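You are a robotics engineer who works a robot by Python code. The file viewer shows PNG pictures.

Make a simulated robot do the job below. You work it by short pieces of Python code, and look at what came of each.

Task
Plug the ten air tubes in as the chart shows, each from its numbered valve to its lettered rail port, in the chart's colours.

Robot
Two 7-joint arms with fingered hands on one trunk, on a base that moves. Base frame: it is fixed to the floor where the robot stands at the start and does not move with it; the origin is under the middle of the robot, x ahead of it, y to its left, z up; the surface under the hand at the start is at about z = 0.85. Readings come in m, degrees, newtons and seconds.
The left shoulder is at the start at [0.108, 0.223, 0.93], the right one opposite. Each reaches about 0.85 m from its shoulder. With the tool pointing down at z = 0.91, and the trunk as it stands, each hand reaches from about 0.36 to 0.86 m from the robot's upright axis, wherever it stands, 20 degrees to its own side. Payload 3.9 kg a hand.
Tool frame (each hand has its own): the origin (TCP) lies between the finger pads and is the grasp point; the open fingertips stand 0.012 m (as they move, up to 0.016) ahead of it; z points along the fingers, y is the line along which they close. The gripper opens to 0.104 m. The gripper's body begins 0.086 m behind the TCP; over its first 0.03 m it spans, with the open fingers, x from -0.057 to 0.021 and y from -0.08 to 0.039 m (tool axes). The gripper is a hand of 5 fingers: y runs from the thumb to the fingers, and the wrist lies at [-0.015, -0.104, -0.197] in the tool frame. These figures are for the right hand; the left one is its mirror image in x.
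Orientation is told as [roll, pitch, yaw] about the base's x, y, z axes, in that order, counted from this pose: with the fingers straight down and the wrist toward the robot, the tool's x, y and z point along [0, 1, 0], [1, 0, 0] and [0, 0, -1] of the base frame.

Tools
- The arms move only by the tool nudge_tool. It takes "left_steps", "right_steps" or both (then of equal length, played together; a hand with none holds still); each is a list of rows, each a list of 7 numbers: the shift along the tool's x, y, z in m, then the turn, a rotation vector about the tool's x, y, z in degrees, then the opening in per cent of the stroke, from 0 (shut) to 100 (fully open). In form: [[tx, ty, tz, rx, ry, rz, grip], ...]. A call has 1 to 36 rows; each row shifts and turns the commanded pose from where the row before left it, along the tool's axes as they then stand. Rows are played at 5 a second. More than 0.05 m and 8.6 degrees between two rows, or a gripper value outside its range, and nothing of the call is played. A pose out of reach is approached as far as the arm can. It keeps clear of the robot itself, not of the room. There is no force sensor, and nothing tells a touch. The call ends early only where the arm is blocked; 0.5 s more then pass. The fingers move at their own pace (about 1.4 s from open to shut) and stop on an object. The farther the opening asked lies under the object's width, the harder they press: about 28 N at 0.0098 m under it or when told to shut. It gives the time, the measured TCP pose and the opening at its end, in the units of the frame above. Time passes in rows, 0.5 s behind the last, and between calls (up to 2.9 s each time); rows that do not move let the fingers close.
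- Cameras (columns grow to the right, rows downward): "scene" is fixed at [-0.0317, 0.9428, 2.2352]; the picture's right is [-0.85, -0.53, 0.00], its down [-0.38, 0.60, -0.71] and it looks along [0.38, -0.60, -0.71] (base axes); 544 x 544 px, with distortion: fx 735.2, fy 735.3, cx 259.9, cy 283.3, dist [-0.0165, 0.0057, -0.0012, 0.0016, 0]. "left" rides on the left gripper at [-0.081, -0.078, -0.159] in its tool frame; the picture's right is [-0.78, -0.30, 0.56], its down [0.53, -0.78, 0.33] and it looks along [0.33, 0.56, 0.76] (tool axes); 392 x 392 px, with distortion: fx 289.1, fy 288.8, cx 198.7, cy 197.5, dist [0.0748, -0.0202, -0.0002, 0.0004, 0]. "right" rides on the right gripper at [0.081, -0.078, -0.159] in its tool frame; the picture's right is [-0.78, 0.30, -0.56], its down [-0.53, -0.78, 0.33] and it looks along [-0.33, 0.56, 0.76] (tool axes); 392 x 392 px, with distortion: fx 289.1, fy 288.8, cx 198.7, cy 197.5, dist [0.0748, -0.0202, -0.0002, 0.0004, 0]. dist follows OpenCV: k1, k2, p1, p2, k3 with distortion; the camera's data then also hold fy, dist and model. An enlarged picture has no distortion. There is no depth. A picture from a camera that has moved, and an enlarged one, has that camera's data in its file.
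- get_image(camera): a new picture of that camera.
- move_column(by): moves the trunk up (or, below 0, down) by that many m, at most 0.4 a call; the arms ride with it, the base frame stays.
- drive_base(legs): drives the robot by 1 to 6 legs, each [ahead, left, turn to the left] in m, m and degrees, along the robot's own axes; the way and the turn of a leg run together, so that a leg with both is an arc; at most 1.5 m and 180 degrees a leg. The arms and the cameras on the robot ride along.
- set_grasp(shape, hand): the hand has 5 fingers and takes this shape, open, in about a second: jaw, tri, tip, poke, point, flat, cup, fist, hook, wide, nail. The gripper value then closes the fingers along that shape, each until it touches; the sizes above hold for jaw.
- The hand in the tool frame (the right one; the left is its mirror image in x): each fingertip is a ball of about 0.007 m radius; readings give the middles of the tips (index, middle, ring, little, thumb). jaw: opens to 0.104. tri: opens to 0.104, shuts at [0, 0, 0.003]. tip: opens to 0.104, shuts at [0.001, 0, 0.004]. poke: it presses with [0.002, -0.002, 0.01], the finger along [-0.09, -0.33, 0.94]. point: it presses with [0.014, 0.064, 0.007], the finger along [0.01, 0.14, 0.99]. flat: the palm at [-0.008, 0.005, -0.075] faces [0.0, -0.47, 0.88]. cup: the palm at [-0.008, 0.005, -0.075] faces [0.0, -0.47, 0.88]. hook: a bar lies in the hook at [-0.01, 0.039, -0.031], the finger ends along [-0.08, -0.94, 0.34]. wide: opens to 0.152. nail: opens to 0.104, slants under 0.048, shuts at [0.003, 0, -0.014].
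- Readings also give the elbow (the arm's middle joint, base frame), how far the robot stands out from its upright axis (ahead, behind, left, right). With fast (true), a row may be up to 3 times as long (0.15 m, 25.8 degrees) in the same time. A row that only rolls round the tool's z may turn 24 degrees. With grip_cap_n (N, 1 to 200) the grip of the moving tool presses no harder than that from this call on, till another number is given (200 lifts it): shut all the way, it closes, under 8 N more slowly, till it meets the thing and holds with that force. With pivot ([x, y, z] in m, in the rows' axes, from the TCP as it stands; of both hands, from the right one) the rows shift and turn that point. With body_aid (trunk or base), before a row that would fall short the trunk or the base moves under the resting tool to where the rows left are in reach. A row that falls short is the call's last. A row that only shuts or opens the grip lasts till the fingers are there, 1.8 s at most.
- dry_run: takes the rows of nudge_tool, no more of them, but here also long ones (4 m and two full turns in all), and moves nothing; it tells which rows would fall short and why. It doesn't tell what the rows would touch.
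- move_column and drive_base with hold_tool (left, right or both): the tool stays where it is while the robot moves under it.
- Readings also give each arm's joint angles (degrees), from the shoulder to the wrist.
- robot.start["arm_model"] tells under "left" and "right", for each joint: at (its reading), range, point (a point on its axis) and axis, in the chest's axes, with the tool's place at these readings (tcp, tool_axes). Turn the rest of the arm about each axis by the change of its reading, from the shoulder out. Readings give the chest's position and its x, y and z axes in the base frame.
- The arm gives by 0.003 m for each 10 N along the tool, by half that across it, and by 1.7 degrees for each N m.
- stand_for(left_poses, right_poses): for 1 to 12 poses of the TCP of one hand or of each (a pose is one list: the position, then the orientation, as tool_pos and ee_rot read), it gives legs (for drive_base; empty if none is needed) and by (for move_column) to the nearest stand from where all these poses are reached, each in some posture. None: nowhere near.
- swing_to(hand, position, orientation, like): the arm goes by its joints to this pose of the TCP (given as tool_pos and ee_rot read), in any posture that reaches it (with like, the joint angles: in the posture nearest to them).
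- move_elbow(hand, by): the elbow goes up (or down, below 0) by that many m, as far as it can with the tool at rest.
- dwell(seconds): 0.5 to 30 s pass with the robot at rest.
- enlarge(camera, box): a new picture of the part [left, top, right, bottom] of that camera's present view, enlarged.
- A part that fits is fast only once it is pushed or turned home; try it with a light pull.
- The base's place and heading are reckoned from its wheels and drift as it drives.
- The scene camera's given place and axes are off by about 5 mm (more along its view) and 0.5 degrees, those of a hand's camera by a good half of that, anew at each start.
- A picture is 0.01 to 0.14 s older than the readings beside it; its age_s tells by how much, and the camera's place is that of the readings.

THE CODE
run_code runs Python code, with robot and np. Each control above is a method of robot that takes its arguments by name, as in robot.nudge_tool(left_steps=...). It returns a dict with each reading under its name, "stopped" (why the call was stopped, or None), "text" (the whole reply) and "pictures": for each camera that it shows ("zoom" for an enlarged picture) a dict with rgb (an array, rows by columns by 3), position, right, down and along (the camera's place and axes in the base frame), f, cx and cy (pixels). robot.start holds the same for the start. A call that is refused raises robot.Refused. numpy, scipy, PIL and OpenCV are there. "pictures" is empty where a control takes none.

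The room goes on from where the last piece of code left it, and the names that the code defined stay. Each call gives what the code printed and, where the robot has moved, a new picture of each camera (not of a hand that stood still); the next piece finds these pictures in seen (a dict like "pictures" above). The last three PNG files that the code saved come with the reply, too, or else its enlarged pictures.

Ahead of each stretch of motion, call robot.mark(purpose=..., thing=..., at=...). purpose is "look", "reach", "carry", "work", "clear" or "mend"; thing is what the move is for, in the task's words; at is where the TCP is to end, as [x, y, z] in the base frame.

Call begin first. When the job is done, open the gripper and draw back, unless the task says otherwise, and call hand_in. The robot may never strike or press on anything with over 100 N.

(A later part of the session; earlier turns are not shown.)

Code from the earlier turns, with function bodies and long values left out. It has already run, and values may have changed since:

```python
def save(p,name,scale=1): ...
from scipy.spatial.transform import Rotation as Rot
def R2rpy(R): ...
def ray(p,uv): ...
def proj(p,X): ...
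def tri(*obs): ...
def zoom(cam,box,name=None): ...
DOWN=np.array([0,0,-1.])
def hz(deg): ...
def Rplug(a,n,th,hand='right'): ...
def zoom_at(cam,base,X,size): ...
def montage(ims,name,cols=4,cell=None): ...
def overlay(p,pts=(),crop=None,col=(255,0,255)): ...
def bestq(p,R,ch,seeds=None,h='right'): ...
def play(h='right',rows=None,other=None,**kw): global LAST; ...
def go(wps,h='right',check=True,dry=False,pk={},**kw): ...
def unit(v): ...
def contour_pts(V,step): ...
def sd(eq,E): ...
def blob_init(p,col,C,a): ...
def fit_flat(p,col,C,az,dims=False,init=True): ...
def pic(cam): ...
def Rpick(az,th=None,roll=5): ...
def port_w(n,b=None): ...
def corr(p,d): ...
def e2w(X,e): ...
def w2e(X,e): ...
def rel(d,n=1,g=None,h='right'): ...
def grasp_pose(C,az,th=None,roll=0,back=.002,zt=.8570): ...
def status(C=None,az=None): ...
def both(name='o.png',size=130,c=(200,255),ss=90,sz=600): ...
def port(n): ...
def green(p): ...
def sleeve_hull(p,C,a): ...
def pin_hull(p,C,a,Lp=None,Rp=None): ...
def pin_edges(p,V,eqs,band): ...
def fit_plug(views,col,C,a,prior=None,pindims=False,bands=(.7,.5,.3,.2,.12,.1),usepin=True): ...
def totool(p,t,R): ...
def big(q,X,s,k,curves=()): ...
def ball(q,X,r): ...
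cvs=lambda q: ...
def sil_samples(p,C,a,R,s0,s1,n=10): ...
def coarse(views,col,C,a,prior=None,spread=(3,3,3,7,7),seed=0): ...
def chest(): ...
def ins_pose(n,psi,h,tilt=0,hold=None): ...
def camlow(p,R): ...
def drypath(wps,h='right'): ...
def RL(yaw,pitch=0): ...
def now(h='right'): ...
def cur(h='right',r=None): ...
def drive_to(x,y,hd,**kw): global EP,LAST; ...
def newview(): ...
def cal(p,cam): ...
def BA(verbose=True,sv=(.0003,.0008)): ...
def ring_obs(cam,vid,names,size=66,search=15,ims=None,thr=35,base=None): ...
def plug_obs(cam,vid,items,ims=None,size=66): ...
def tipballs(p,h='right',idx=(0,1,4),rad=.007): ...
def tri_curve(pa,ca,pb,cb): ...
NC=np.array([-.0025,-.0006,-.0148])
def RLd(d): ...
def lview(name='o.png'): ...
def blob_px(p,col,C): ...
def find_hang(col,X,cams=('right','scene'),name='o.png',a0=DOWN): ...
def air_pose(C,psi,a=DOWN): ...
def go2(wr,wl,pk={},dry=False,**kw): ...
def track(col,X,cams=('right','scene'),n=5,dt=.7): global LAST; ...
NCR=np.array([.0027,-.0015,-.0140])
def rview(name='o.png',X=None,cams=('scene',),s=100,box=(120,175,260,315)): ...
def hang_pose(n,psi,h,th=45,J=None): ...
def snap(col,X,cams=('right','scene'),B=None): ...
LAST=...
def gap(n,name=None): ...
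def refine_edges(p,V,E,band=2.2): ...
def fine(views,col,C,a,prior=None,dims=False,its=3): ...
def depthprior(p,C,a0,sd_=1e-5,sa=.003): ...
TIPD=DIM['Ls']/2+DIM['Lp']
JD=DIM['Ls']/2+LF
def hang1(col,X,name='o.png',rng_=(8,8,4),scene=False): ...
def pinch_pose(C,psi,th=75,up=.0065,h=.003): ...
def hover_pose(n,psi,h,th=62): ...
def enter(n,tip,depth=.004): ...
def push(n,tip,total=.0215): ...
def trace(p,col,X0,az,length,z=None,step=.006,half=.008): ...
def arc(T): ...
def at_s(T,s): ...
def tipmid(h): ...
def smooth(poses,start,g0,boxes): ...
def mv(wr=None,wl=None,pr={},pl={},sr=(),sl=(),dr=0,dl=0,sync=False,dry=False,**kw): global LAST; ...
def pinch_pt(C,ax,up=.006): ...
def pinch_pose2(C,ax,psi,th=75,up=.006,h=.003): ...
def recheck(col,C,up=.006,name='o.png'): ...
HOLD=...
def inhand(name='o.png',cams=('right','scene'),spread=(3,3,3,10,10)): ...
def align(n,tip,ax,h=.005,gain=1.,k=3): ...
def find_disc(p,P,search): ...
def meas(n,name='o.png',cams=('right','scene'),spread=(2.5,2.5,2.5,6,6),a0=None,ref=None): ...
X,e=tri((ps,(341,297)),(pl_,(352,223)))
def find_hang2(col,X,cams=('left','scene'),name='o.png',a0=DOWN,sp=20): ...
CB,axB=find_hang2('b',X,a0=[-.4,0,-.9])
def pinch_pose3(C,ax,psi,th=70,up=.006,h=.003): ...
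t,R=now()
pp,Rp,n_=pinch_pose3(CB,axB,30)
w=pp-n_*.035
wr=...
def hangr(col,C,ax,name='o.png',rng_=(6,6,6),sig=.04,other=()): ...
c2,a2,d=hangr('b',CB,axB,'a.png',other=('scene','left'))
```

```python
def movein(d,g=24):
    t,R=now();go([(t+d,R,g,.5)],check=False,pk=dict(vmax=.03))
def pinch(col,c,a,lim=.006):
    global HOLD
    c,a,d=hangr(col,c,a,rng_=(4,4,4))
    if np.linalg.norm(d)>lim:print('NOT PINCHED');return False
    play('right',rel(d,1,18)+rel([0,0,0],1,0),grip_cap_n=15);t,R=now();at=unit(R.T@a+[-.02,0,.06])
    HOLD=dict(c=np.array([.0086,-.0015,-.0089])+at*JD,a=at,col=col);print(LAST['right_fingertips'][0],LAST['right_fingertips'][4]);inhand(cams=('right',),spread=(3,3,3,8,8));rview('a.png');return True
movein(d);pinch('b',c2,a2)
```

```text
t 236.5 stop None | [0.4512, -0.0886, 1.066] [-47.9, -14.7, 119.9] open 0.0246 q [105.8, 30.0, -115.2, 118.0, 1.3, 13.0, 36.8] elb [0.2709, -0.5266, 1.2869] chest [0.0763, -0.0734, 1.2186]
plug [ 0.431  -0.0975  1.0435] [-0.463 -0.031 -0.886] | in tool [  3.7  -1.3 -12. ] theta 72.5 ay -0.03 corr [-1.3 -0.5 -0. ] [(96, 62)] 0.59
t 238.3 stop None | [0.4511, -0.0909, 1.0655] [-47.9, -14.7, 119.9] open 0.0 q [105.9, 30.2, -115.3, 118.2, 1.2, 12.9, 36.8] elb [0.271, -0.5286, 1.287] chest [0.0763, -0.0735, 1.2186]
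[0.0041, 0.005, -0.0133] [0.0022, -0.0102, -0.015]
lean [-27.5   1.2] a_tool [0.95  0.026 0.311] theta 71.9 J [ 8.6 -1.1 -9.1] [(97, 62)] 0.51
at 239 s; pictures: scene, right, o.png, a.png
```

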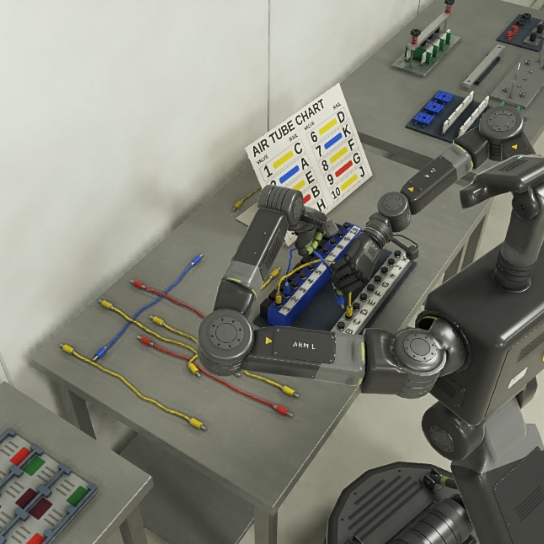

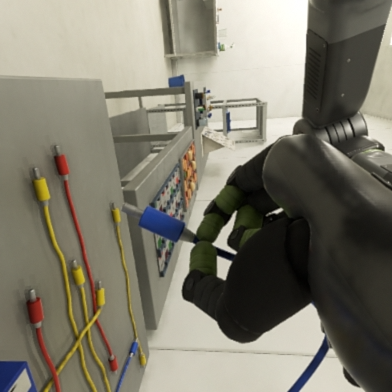

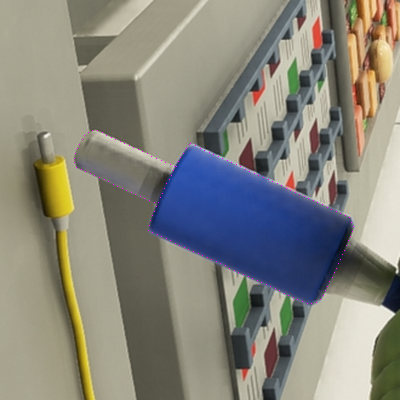

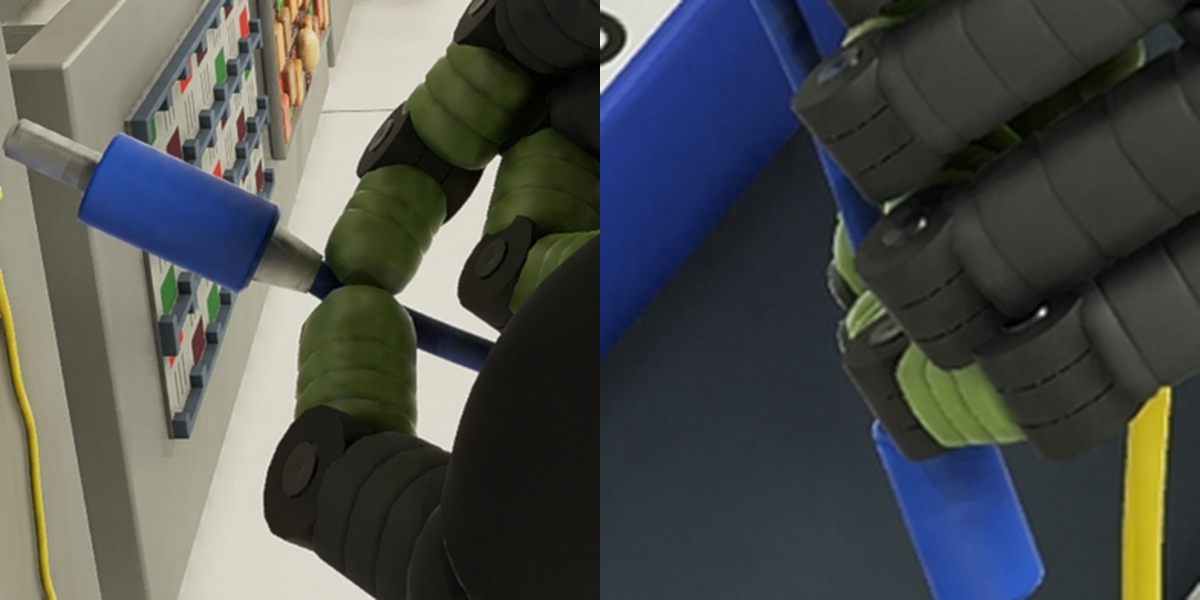

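```python
def hover2(n,psi,h=.008):
    a=unit(HOLD['a']);th=np.degrees(np.arctan2(a[0],a[2]));R0_=Rplug(DOWN,hz(psi),th);w=np.cross(R0_@a,DOWN);R=Rot.from_rotvec(w).as_matrix()@R0_
    return port(n)+[0,0,h]-R@(HOLD['c']+a*TIPD),R
for psi in (10,15,20,25,30):
    ph,Rh=hover2('A',psi);print(psi,ph,bestq(ph,Rh,chest(),[LAST['right_joint angles']],'right'))
S1=cal(pic('scene'),'scene')
p=cal(zoom_at('scene',S1,[.78,.24,.85],180),'scene')
T3=trace(p,'y',(.615,.241),0,.34);print(T3[::4].round(4));overlay(p,[proj(p,T3)]).resize((900,900)).save('o.png')
```

```text
10 [ 0.4536 -0.1041  0.9645] (np.float64(15.433100274927455), array([  76.4993,   29.5538, -115.6893,  128.5669,  -26.8476,  -38.8247,   17.0883]), array([ 0.2668, -0.5236,  1.1377]))
15 [ 0.4533 -0.1031  0.9645] (np.float64(16.99433599761643), array([  75.398 ,   32.3252, -113.1834,  127.0057,  -27.0131,  -29.4845,   15.1307]), array([ 0.2546, -0.5341,  1.135 ]))
20 [ 0.4529 -0.1022  0.9645] (np.float64(18.926424346072352), array([  74.4833,   34.4201, -110.7612,  125.0736,  -26.7159,  -20.3824,   13.2364]), array([ 0.2451, -0.5416,  1.133 ]))
25 [ 0.4524 -0.1014  0.9645] (np.float64(21.231023905023434), array([  73.6561,   35.8651, -108.3883,  122.769 ,  -25.7063,  -11.5024,   10.9417]), array([ 0.2382, -0.5465,  1.1311]))
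30 [ 0.4518 -0.1005  0.9645] (np.float64(23.85165005493313), array([  73.3002,   36.6217, -106.5449,  120.1483,  -24.1502,   -3.0277,    8.4821]), array([ 0.2347, -0.5491,  1.1308]))
[[0.621  0.2434 0.853 ]
 [0.645  0.2453 0.853 ]
 [0.6686 0.2499 0.853 ]
 [0.6928 0.2489 0.853 ]
 [0.7168 0.2491 0.853 ]
 [0.7407 0.2523 0.853 ]
 [0.7646 0.2466 0.853 ]
 [0.7881 0.2418 0.853 ]
 [0.8114 0.2362 0.853 ]
 [0.8357 0.2362 0.853 ]
 [0.8596 0.2388 0.853 ]
 [0.8837 0.238  0.853 ]
 [0.9077 0.2383 0.853 ]
 [0.9317 0.2402 0.853 ]]
at 239 s; pictures: o.png
```

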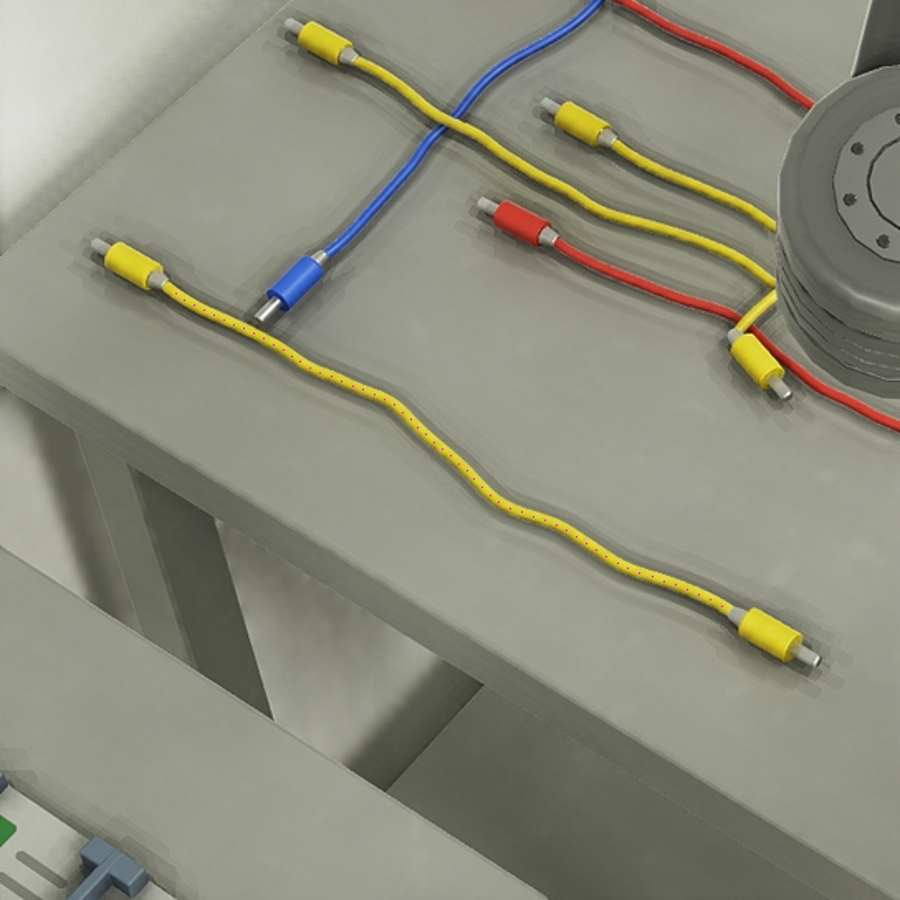

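```python
def left_target(T,s):
    X,az=at_s(T,s);Rg=RL(-90+az);return np.array([X[0],X[1],.8572])-Rg@NC,Rg,az
eL,RgL,az=left_target(T3,.11);print(eL,az);RgL=RL(-90+3)
ph,Rh=hover2('A',20);t,R=now();tl,Rl=now('left')
robot.mark(purpose='carry',thing='blue tube plug to rail port A',at=[float(x) for x in ph])
play('left',rel([0,0,0],1,20,'left'))
wl=[(tl+[.003,.01,.035],Rl,20,.6),([.62,.08,1.13],RgL,18),(eL+[0,0,.05],RgL,17)]
wr=[(ph+[-.003,.003,.05],Rh,0),(ph,Rh,0,.5)]
mv(wr,wl,pr=dict(vmax=.02,wmax=5),dr=2,sr=(2,))
tip,ax,t,R=meas('A',spread=(3,3,3,10,10))
```

```text
[0.7326 0.2514 0.8424] 6.61792200113057
t 239.9 stop None | [0.513, -0.1005, 1.138] [0.1, 0.1, -90.2] open 0.0214 q [99.6, 50.8, -78.5, 112.1, 108.0, -68.3, -9.2] elb [0.4629, 0.2881, 1.2582] chest [0.0763, -0.0735, 1.2186]
16 rows
t 245.5 stop None | [0.452, -0.1016, 0.9664] [-71.8, 1.1, 110.2] open 0.0 q [75.0, 34.6, -111.7, 125.5, -29.6, -20.3, 16.2] elb [0.2463, -0.542, 1.1352] chest [0.0774, -0.0726, 1.2211]
t 245.5 stop None | [0.7322, 0.2537, 0.8914] [-0.2, 0.0, -86.8] open 0.0179 q [70.7, 53.5, -76.3, 30.3, 123.5, -82.7, -99.3] elb [0.4476, 0.302, 1.1512] chest [0.0774, -0.0726, 1.2211]
tip-port mm [-0.01  3.68  9.23] lean deg [-0.   2.7] J [ 8.  -0.6 -7.4] ring shift [([-0.13, -0.37], 49), ([-0.11, -0.06], 47)] [(86, 62), (54, 26)] 0.49
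at 246 s; pictures: scene, right, left, o.png
```

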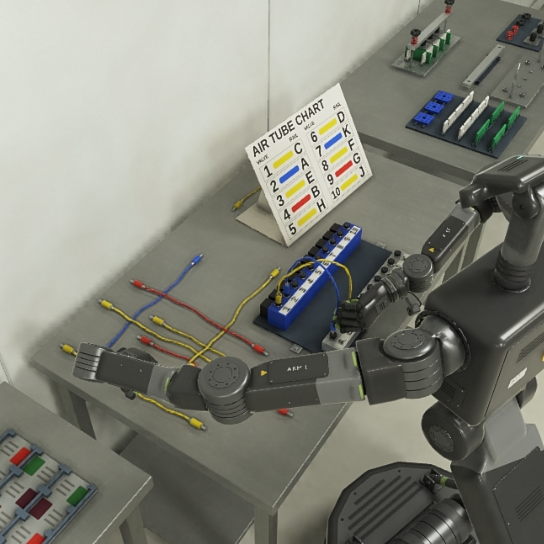

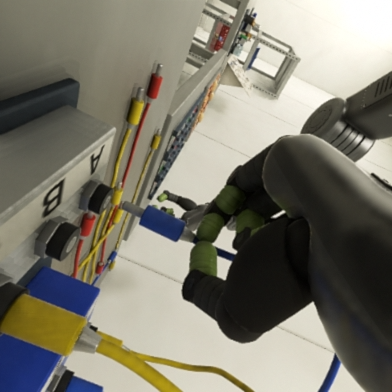

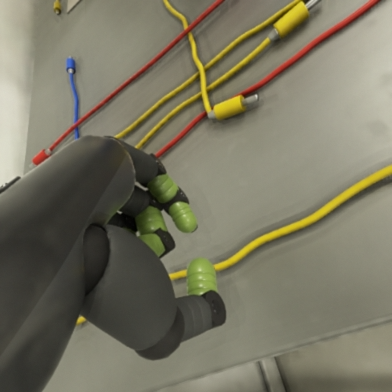

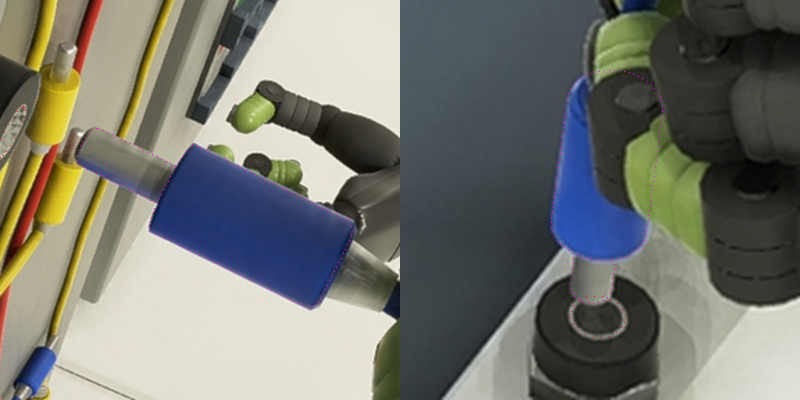

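```python
def insert(n,tip,ax,total=.0235,depth=.004):
    t,R=now();robot.mark(purpose='work',thing=f'tube plug into port {n}',at=[float(x) for x in t+port(n)-tip-[0,0,.0134]])
    d=port(n)-tip;h=-d[2];k=max(2,int(np.ceil(np.linalg.norm(d[:2])/.002)))
    play('right',rel([d[0],d[1],-(h-.003)],k)+rel([0,0,-.002],1)+rel([0,0,-.001-depth],2))
    tip,ax,t,R=meas(n);e=tip-port(n);ok=np.linalg.norm(e[:2])<.0015 and e[2]<-depth+.0018 and np.linalg.norm(ax[:2])<.1
    if not ok:print('NOT PUSHED');return False
    play('right',rel([0,0,-(total-depth)],6)+rel([0,0,0],1));gap(n,'a.png');return True
insert('A',tip,ax)
```

```text
t 247.0 stop None | [0.4517, -0.1055, 0.9523] [-71.9, 1.1, 110.5] open 0.0 q [72.1, 35.4, -110.7, 124.0, -31.9, -18.7, 16.0] elb [0.238, -0.5475, 1.1225] chest [0.0772, -0.0727, 1.2212]
tip-port mm [ 0.11  0.46 -4.27] lean deg [-0.3  3.6] J [ 8.2 -1.2 -7.1] ring shift [(None, 6), ([-0.01, 0.0], 32)] [(79, 38), (54, 16)] 0.49
t 249.3 stop None | [0.4513, -0.1044, 0.9418] [-72.4, 1.4, 110.2] open 0.0 q [69.1, 35.2, -109.7, 122.4, -33.9, -18.2, 15.4] elb [0.2338, -0.5407, 1.1104] chest [0.0745, -0.0731, 1.22]
at 249 s; pictures: scene, right, o.png, a.png
```

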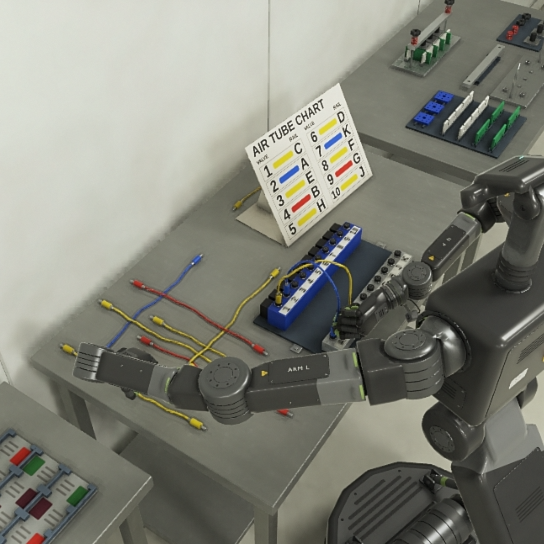

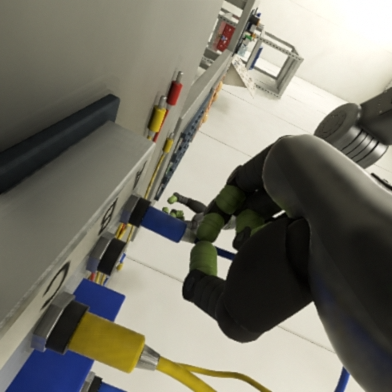

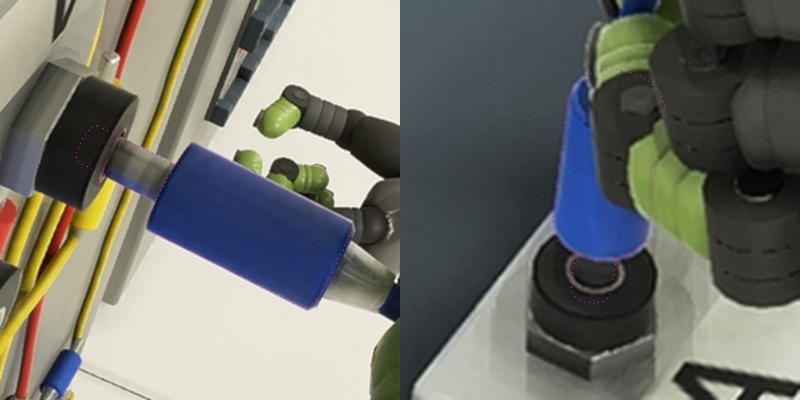

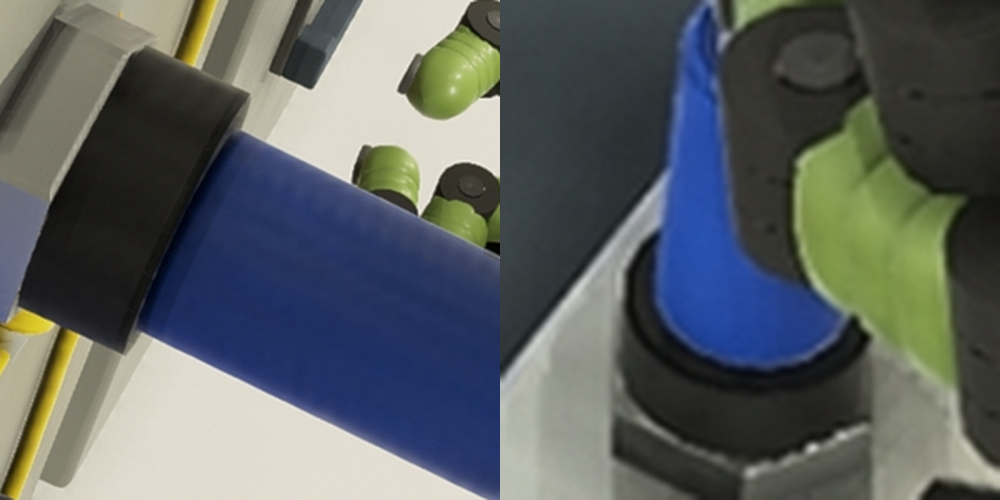

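```python
def unload(n,up=.011):
    play('right',rel([0,0,up],3)+rel([0,0,0],1));gap(n,'a.png')
def retrace(col,T,s,span=.05):
    X,az=at_s(T,max(s-span,0));pl_=cal(pic('left'),'left');T2=trace(pl_,col,X,az,span+.012,half=.006)
    t,R=now('left');ok=[]
    return T2,pl_
unload('A')
T3b,pl_=retrace('y',T3,.11);print(T3b.round(4),at_s(T3,.11));overlay(pl_,[proj(pl_,T3b),proj(pl_,T3[:30])]).resize((784,784)).save('o.png')
```

```text
t 250.5 stop None | [0.4505, -0.105, 0.9415] [-71.7, 1.2, 110.1] open 0.0 q [70.2, 35.3, -110.4, 123.1, -32.6, -18.8, 15.2] elb [0.2369, -0.5448, 1.1134] chest [0.0764, -0.0717, 1.2194]
[[0.6804 0.2502 0.853 ]
 [0.6864 0.2498 0.853 ]
 [0.6924 0.2493 0.853 ]
 [0.6984 0.2488 0.853 ]
 [0.7044 0.2483 0.853 ]
 [0.7104 0.2484 0.853 ]
 [0.7164 0.2492 0.853 ]
 [0.7224 0.2503 0.853 ]
 [0.7283 0.2517 0.853 ]
 [0.7343 0.2525 0.853 ]
 [0.7404 0.2525 0.853 ]] (array([0.73  , 0.2517, 0.853 ]), np.float64(6.61792200113057))
at 251 s; pictures: scene, a.png, o.png
```

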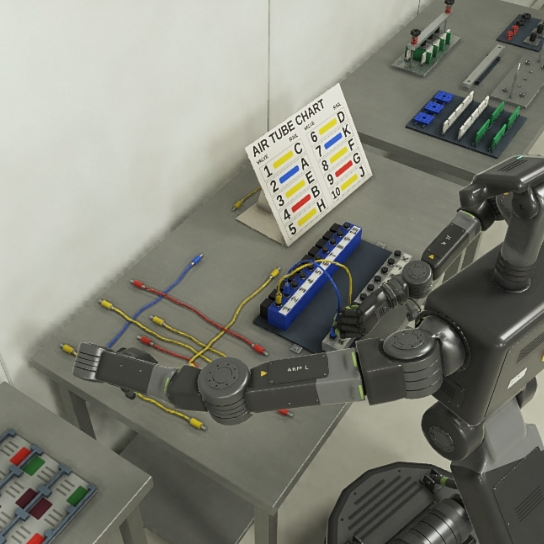

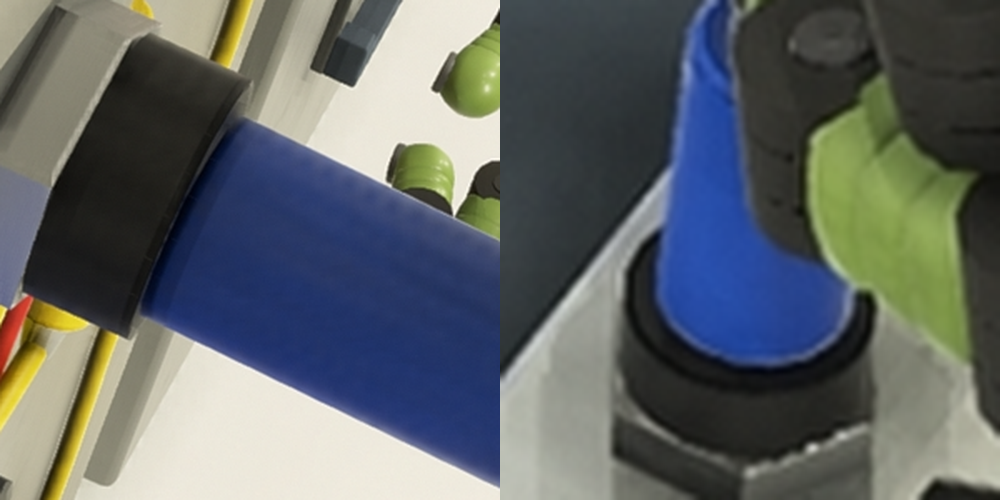

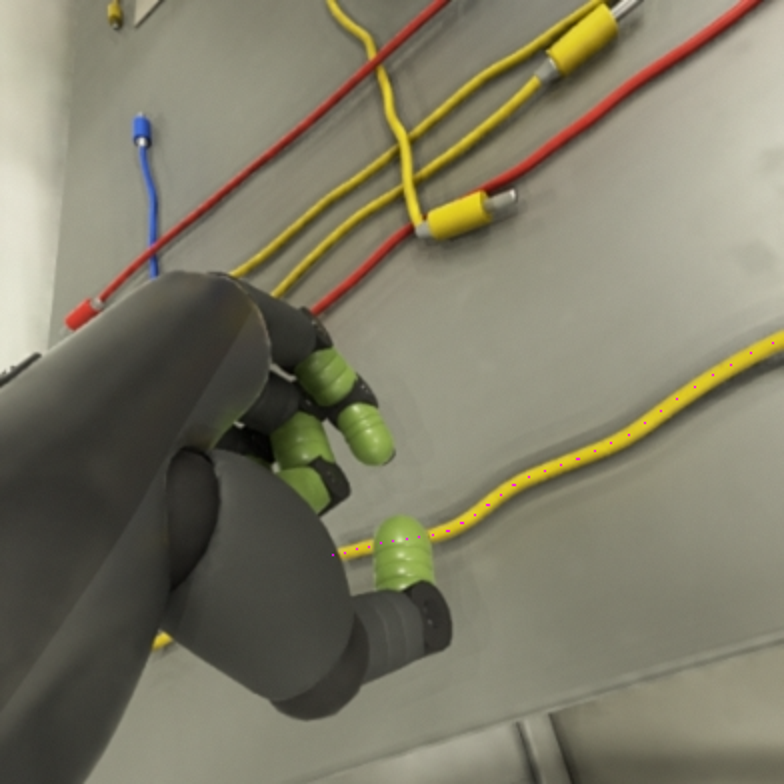

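```python
t,R=now();tl,Rl=now('left')
X3=np.array([.7315,.2522,.8572]);eL=X3-Rl@NC
robot.mark(purpose='clear',thing='blue tube at rail port A',at=[float(x) for x in t-R[:,2]*.05])
play('right',rel([0,0,0],1,20))
robot.mark(purpose='reach',thing='yellow tube for valve 3',at=[float(x) for x in eL])
mv([(t-R[:,2]*.02,R,22,.4),(t-R[:,2]*.055+[0,0,.005],R,24)],[(eL+[0,0,.012],Rl,16,.5),(eL,Rl,16,.15)],pr=dict(vmax=.03),pl=dict(vmax=.03))
def lpinch():
    t,R=now('left');print('tip z before closing',(t+R@tipmid('left')).round(4))
    play('left',rel([0,0,0],1,0,'left'),grip_cap_n=8);f=LAST['left_fingertips'];print(f[0],f[4])
    play('left',rel([0,0,.004],1,None,'left')+rel([0,0,.024],3,None,'left'));f=LAST['left_fingertips'];print(f[0],f[4]);save(zoom('left',[130,180,290,340]),'o.png')
lpinch()
```

```text
t 251.9 stop None | [0.4522, -0.1057, 0.9439] [-71.7, 1.3, 110.1] open 0.0213 q [70.3, 35.3, -110.4, 123.1, -32.5, -18.7, 15.3] elb [0.2351, -0.5445, 1.1141] chest [0.0762, -0.072, 1.2194]
5 rows
t 253.3 stop None | [0.4027, -0.1223, 0.9664] [-71.7, 1.1, 110.0] open 0.0236 q [73.3, 41.4, -114.9, 134.3, -32.2, -23.7, 13.0] elb [0.2108, -0.5659, 1.1339] chest [0.0757, -0.0727, 1.2211]
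t 253.3 stop None | [0.7324, 0.2509, 0.8439] [-0.2, 0.0, -86.7] open 0.0173 q [68.3, 43.4, -78.4, 11.0, 127.1, -84.4, -110.2] elb [0.4678, 0.2558, 1.1268] chest [0.0757, -0.0727, 1.2211]
tip z before closing [0.7307 0.2496 0.859 ]
t 254.3 stop None | [0.7328, 0.2506, 0.844] [-0.2, 0.0, -86.7] open 0.0006 q [68.3, 43.4, -78.4, 11.1, 127.0, -84.4, -110.1] elb [0.4692, 0.257, 1.1298] chest [0.0759, -0.0725, 1.2211]
[-0.0043, 0.005, -0.0127] [-0.0027, -0.0101, -0.0147]
t 256.3 stop None | [0.7327, 0.2511, 0.8708] [-0.2, 0.1, -86.7] open 0.0001 q [69.3, 51.2, -77.9, 26.4, 125.6, -81.7, -102.2] elb [0.4566, 0.2898, 1.1439] chest [0.0761, -0.0713, 1.221]
[-0.0043, 0.005, -0.0127] [-0.0027, -0.0101, -0.0147]
at 256 s; pictures: scene, right, left, o.png
```

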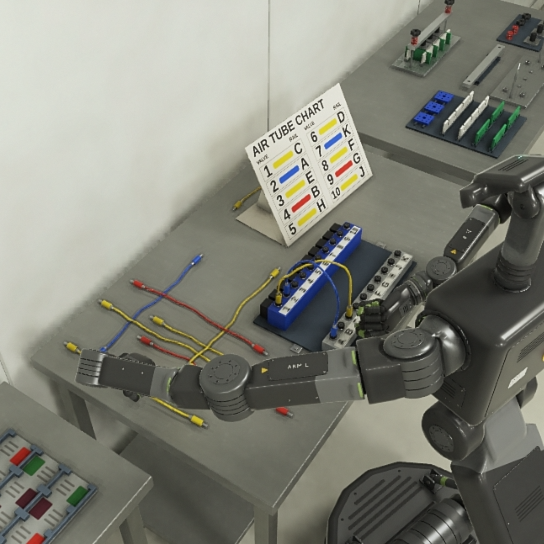

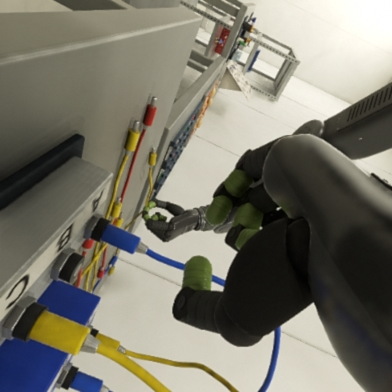

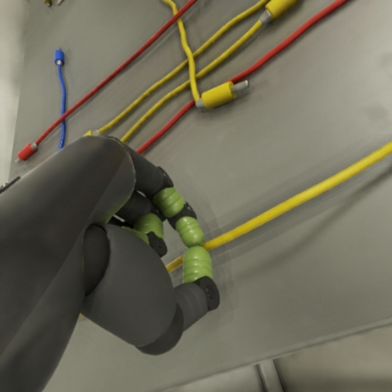

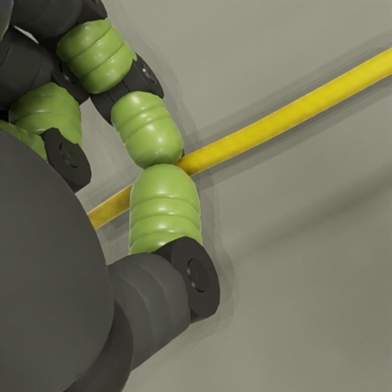

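```python
t,R=now();tl,Rl=now('left');Rl0=RL(-90)
Cexp=np.array([.635,-.215,1.016]);pp,Rp=pinch_pose(Cexp,38);wait=pp-hz(38)*.06
robot.mark(purpose='carry',thing='yellow tube to valve 3',at=[.56,-.212,1.235])
wl=[([.725,.248,1.0],Rl,0),([.70,.23,1.15],Rl0,0),([.60,.03,1.245],Rl0,0),([.565,-.13,1.25],Rl0,0),([.56,-.212,1.235],Rl0,0)]
wr=[([.385,-.19,1.01],R,24),([.46,-.31,1.055],Rp,24),(wait,Rp,24)]
mv(wr,wl,pl=dict(vmax=.036,acc=1),sl=(5,4),pr=dict(vmax=.025),dr=-1)
ps=cal(pic('scene'),'scene')
C,ax=find_hang2('y',Cexp,cams=('right','scene'),sp=8)
```

```text
30 rows
t 263.6 stop None | [0.5963, -0.244, 1.0442] [-75.3, -0.2, 128.2] open 0.0236 q [75.5, 38.1, -85.8, 82.4, -20.7, 49.1, 10.1] elb [0.2349, -0.5556, 1.151] chest [0.0773, -0.0747, 1.2195]
t 263.6 stop None | [0.5569, -0.2113, 1.2363] [0.1, -0.2, -90.3] open 0.0001 q [110.2, 27.3, -79.5, 82.5, 113.3, -74.4, -12.4] elb [0.4884, 0.1676, 1.3234] chest [0.0773, -0.0747, 1.2195]
plug [ 0.6166 -0.1997  1.0191] [-0.0147  0.0546 -0.9984] [(106, 66), (0, 0)] 0.16
at 267 s; pictures: scene, right, left, o.png
```

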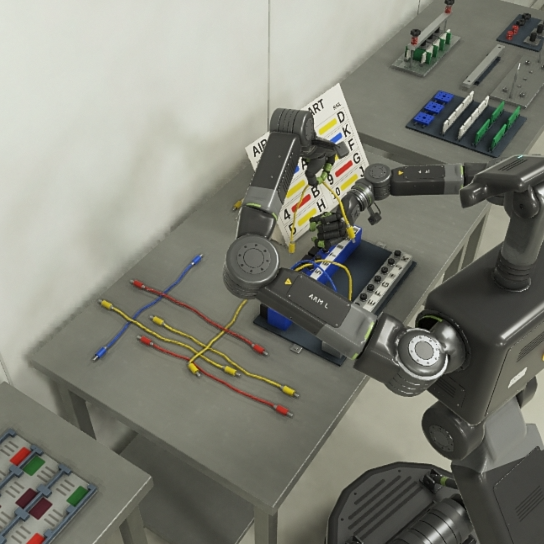

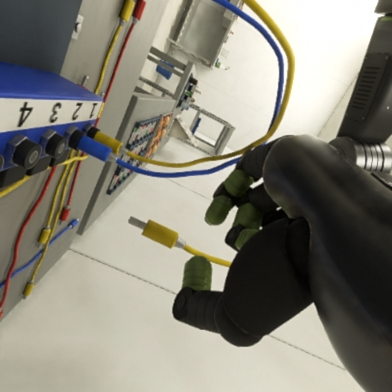

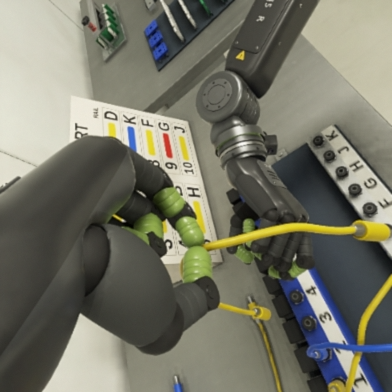

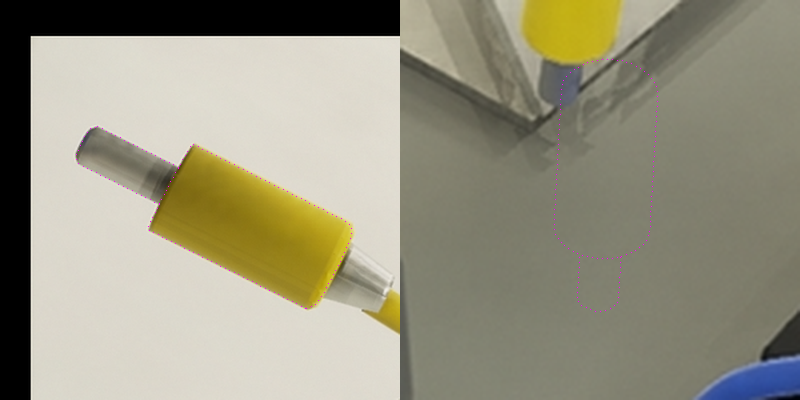

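```python
def still(col,X,cam='right',n=4):
    B=cal(pic(cam),cam);o=[]
    for i in range(n):
        p=cal(zoom_at(cam,B,X,150),cam);u=blob_px(p,col,X);o.append(u/p['f']*np.linalg.norm(X-p['position'])*1e3)
    o=np.array(o);s=np.ptp(o,axis=0).max();print('swing mm',round(s,2));return s
still('y',C)
C,ax=find_hang2('y',C,cams=('right','scene'),sp=8)
c,a,d=hangr('y',C,ax,'a.png')
```

```text
swing mm 1.08
plug [ 0.6257 -0.213   1.0211] [ 0.0624  0.0408 -0.9972] [(105, 67), (76, 8)] 0.62
plug [ 0.626  -0.2119  1.0208] [ 0.04   0.006 -0.999] | in tool [-16.2   5.1  37.3] theta 73.2 ay -0.03 corr [36.5 37.   6. ] [(105, 68)] 0.25
at 277 s; pictures: o.png, a.png
```

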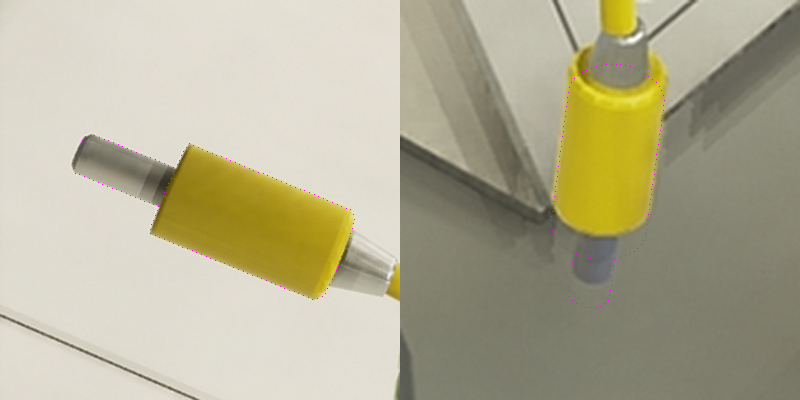

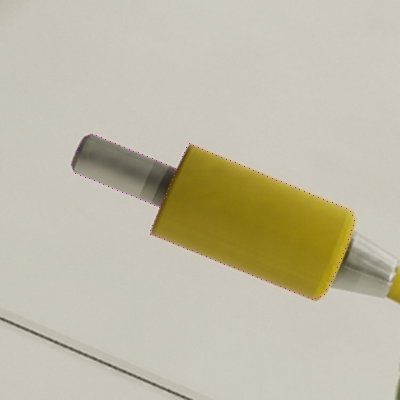

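```python
t,R=now();pp,Rp,n_=pinch_pose3(c,a,38,th=70)
robot.mark(purpose='reach',thing='yellow tube, valve end',at=[float(x) for x in pp])
go([(pp-n_*.02,Rp,24,.6),(pp,Rp,24,.4)],pk=dict(vmax=.03))
pinch('y',c,a)
```

```text
t 278.1 stop None | [0.631, -0.2065, 1.0482] [-72.2, 1.2, 128.3] open 0.0236 q [79.5, 29.3, -88.2, 75.2, -23.1, 48.1, 15.0] elb [0.2762, -0.5236, 1.1601] chest [0.0778, -0.0744, 1.2195]
plug [ 0.6279 -0.2148  1.0216] [ 0.049 -0.006 -0.999] | in tool [  1.3  -2.9 -10.8] theta 70.2 ay -0.01 corr [ 1.3 -0.7  1.3] [(106, 65)] 0.14
t 280.0 stop None | [0.6335, -0.206, 1.0491] [-72.3, 1.2, 128.3] open 0.0 q [79.6, 29.1, -88.1, 74.8, -23.1, 48.3, 15.1] elb [0.2752, -0.5238, 1.1617] chest [0.0776, -0.0745, 1.2195]
[0.0045, 0.004, -0.013] [0.0031, -0.0107, -0.0136]
lean [3.4 3.7] a_tool [0.922 0.033 0.386] theta 67.3 J [ 9.2 -2.3 -8.9] [(106, 63)] 0.12
at 281 s; pictures: scene, right, o.png, a.png
```

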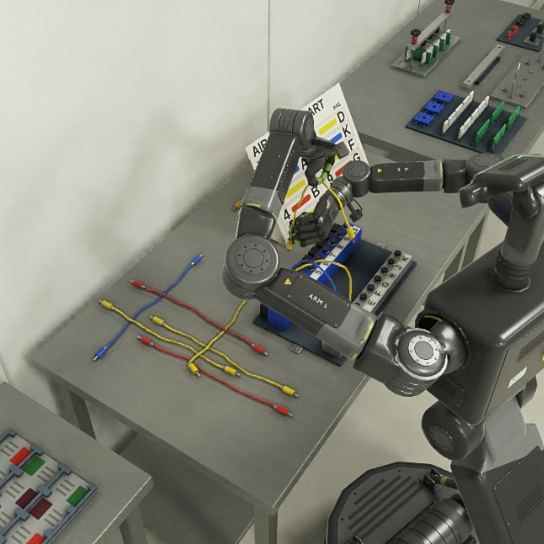

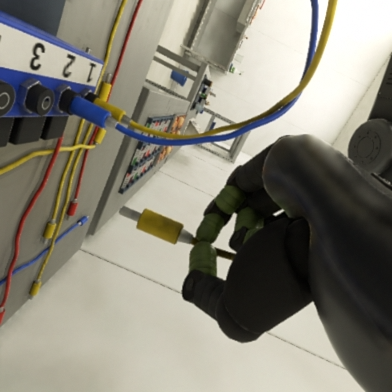

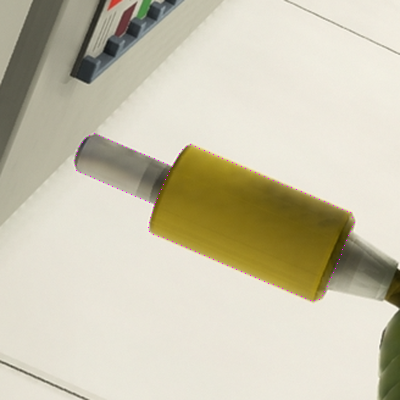

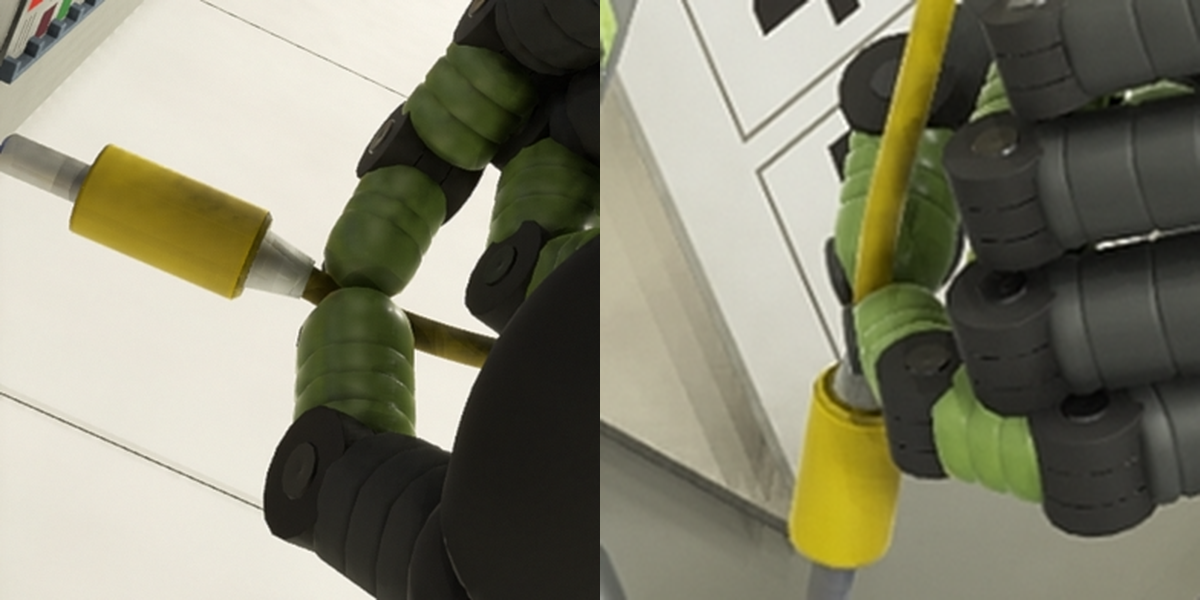

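```python
ph,Rh=hover2('3',38);t,R=now();tl,Rl=now('left')
robot.mark(purpose='carry',thing='yellow tube plug to valve 3',at=[float(x) for x in ph])
wr=[(ph+[.008,-.008,.035],Rh,0),(ph,Rh,0,.5)]
wl=[([.522,-.17,1.195],Rl,0),([.515,-.135,1.135],Rl,0)]
mv(wr,wl,pr=dict(vmax=.02),pl=dict(vmax=.02),sr=(3,),sl=(3,),sync=True)
tip,ax,t,R=meas('3',spread=(3,3,3,8,8))
```

```text
12 rows
t 284.1 stop None | [0.6033, -0.1785, 0.9866] [-67.2, 1.8, 128.0] open 0.0 q [75.7, 28.9, -92.9, 80.4, -27.0, 40.6, 16.4] elb [0.2746, -0.5215, 1.1483] chest [0.0762, -0.0742, 1.2251]
t 284.1 stop None | [0.5152, -0.1344, 1.1334] [0.1, -0.3, -90.3] open 0.0001 q [100.8, 45.7, -82.9, 109.8, 106.0, -64.0, -7.3] elb [0.4764, 0.2602, 1.2701] chest [0.0762, -0.0742, 1.2251]
tip-port mm [ 1.03 -3.87  7.97] lean deg [ 0.1 -5.3] J [ 8.9 -2.6 -7.9] ring shift [([0.19, -0.82], 59), ([0.04, 0.07], 53)] [(103, 61), (53, 20)] 0.34
at 284 s; pictures: scene, right, left, o.png
```

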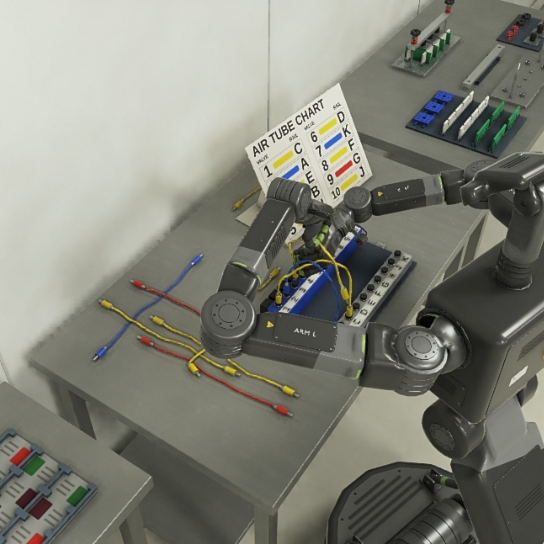

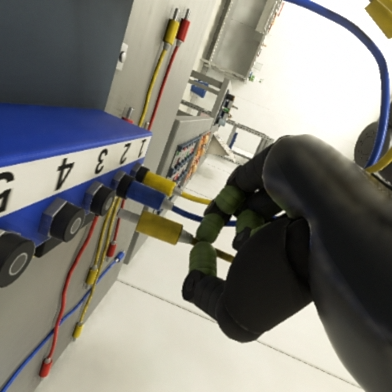

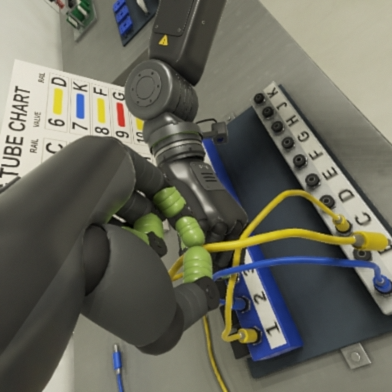

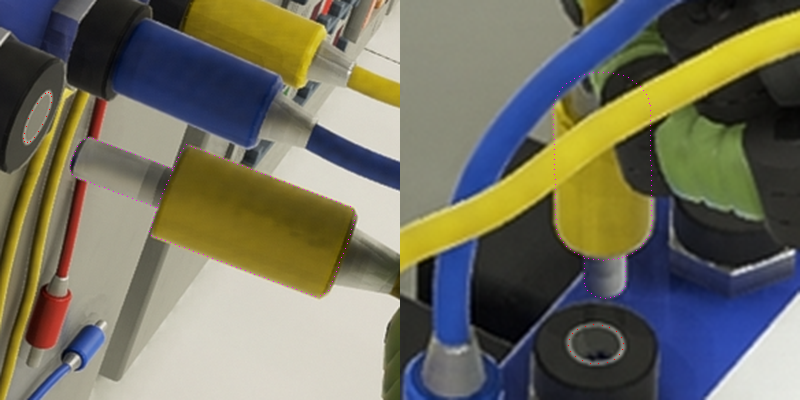

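```python
def insert(n,tip,ax,total=.023,depth=.004,**mk):
    t,R=now();robot.mark(purpose='work',thing=f'tube plug into port {n}',at=[float(x) for x in t+port(n)-tip-[0,0,.0134]])
    d=port(n)-tip;h=-d[2];k=max(2,int(np.ceil(np.linalg.norm(d[:2])/.002)));l0=ax[:2].copy()
    play('right',rel([d[0],d[1],-(h-.003)],k)+rel([0,0,-.002],1)+rel([0,0,-.001-depth],2))
    tip,ax,t,R=meas(n,**mk);e=tip-port(n);ok=np.linalg.norm(e[:2])<.0016 and e[2]<-depth+.0018 and np.linalg.norm(ax[:2])<.14
    if not ok:print('NOT PUSHED');return False
    s=(.5*l0+.5*ax[:2])*.045;s*=np.clip((np.linalg.norm(s)-.0007)/np.linalg.norm(s),0,1);print('straighten',(s*1e3).round(1))
    play('right',rel([s[0],s[1],-.003],2)+rel([0,0,-(total-depth-.003)],5)+rel([0,0,0],1));gap(n,'a.png');return True
insert('3',tip,ax)
```

```text
t 286.6 stop None | [0.6033, -0.1758, 0.9735] [-67.3, 2.0, 128.0] open 0.0 q [74.3, 28.2, -92.8, 79.5, -27.3, 40.3, 15.3] elb [0.2749, -0.5181, 1.1416] chest [0.076, -0.0741, 1.2251]
tip-port mm [-0.14 -0.23 -4.11] lean deg [-0.5 -5. ] J [ 8.3 -1.3 -7.7] ring shift [(None, 24), ([0.0, 0.03], 27)] [(106, 42), (52, 12)] 0.41
straighten [-0.1 -3.3]
t 288.4 stop None | [0.6019, -0.1776, 0.9635] [-67.5, 1.9, 128.0] open 0.0 q [72.5, 27.9, -92.2, 78.0, -27.3, 41.1, 13.4] elb [0.2701, -0.5139, 1.1307] chest [0.0745, -0.0727, 1.2262]
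at 289 s; pictures: scene, right, o.png, a.png
```

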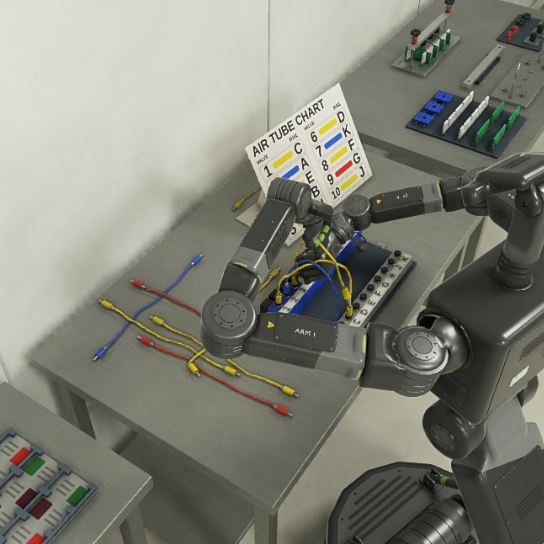

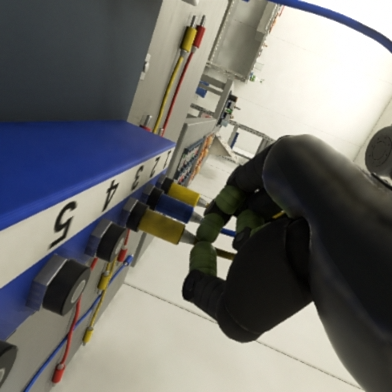

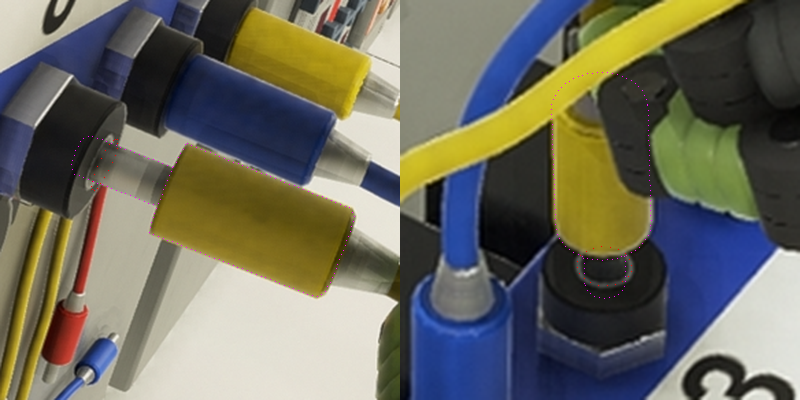

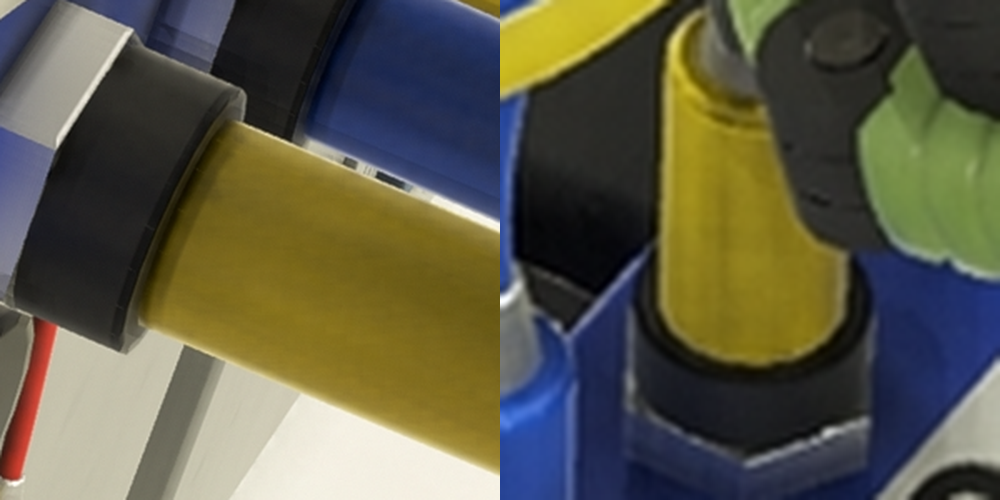

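```python
unload('3',.010)
ps=cal(pic('scene'),'scene');pl_=cal(pic('left'),'left');tl,Rl=now('left')
XB,e=tri((ps,(347,294)),(pl_,(373,241)));print(XB,e,XB-tl)
tl2=np.array([.522,-.245,1.135]);CB=XB-tl+tl2;axB=unit([-.42,0,-.9])
t,R=now();pp,Rp,n_=pinch_pose3(CB,axB,30,th=68);w=pp-n_*.05;print(w)
wr=[(t-R[:,2]*.04,R,22,.5),([.525,-.29,1.02],R,24),([.45,-.34,1.065],Rplug(DOWN,hz(34),56),24),(w+[-.012,-.03,.005],Rp,24),(w,Rp,24,.6)]
wl=[(tl2,RL(-90),0)]
mv(wr,wl,pr=dict(vmax=.035),pl=dict(vmax=.025),sl=(3,3),dl=4,dry=True)
```

```text
t 290.0 stop None | [0.6013, -0.1784, 0.9648] [-67.1, 1.9, 128.0] open 0.0 q [73.0, 28.2, -92.4, 78.8, -27.4, 40.8, 14.2] elb [0.2704, -0.5145, 1.1376] chest [0.0761, -0.0736, 1.2247]
[ 0.4283 -0.1217  1.0357] [0.0023, 0.0023] [-0.0879  0.0132 -0.098 ]
[ 0.415  -0.2514  1.0752]
NOT PLAYED 15 every row is in reach
left fingertips at the last pose, as now bent (base frame): [[0.517, -0.25, 1.148], [0.529, -0.242, 1.195], [0.546, -0.24, 1.202], [0.558, -0.24, 1.207], [0.518, -0.235, 1.149]]
right fingertips at the last pose, as now bent (base frame): [[0.401, -0.257, 1.08], [0.389, -0.283, 1.12], [0.397, -0.283, 1.137], [0.403, -0.284, 1.148], [0.41, -0.269, 1.08]]
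at 290 s; pictures: scene, a.png
```

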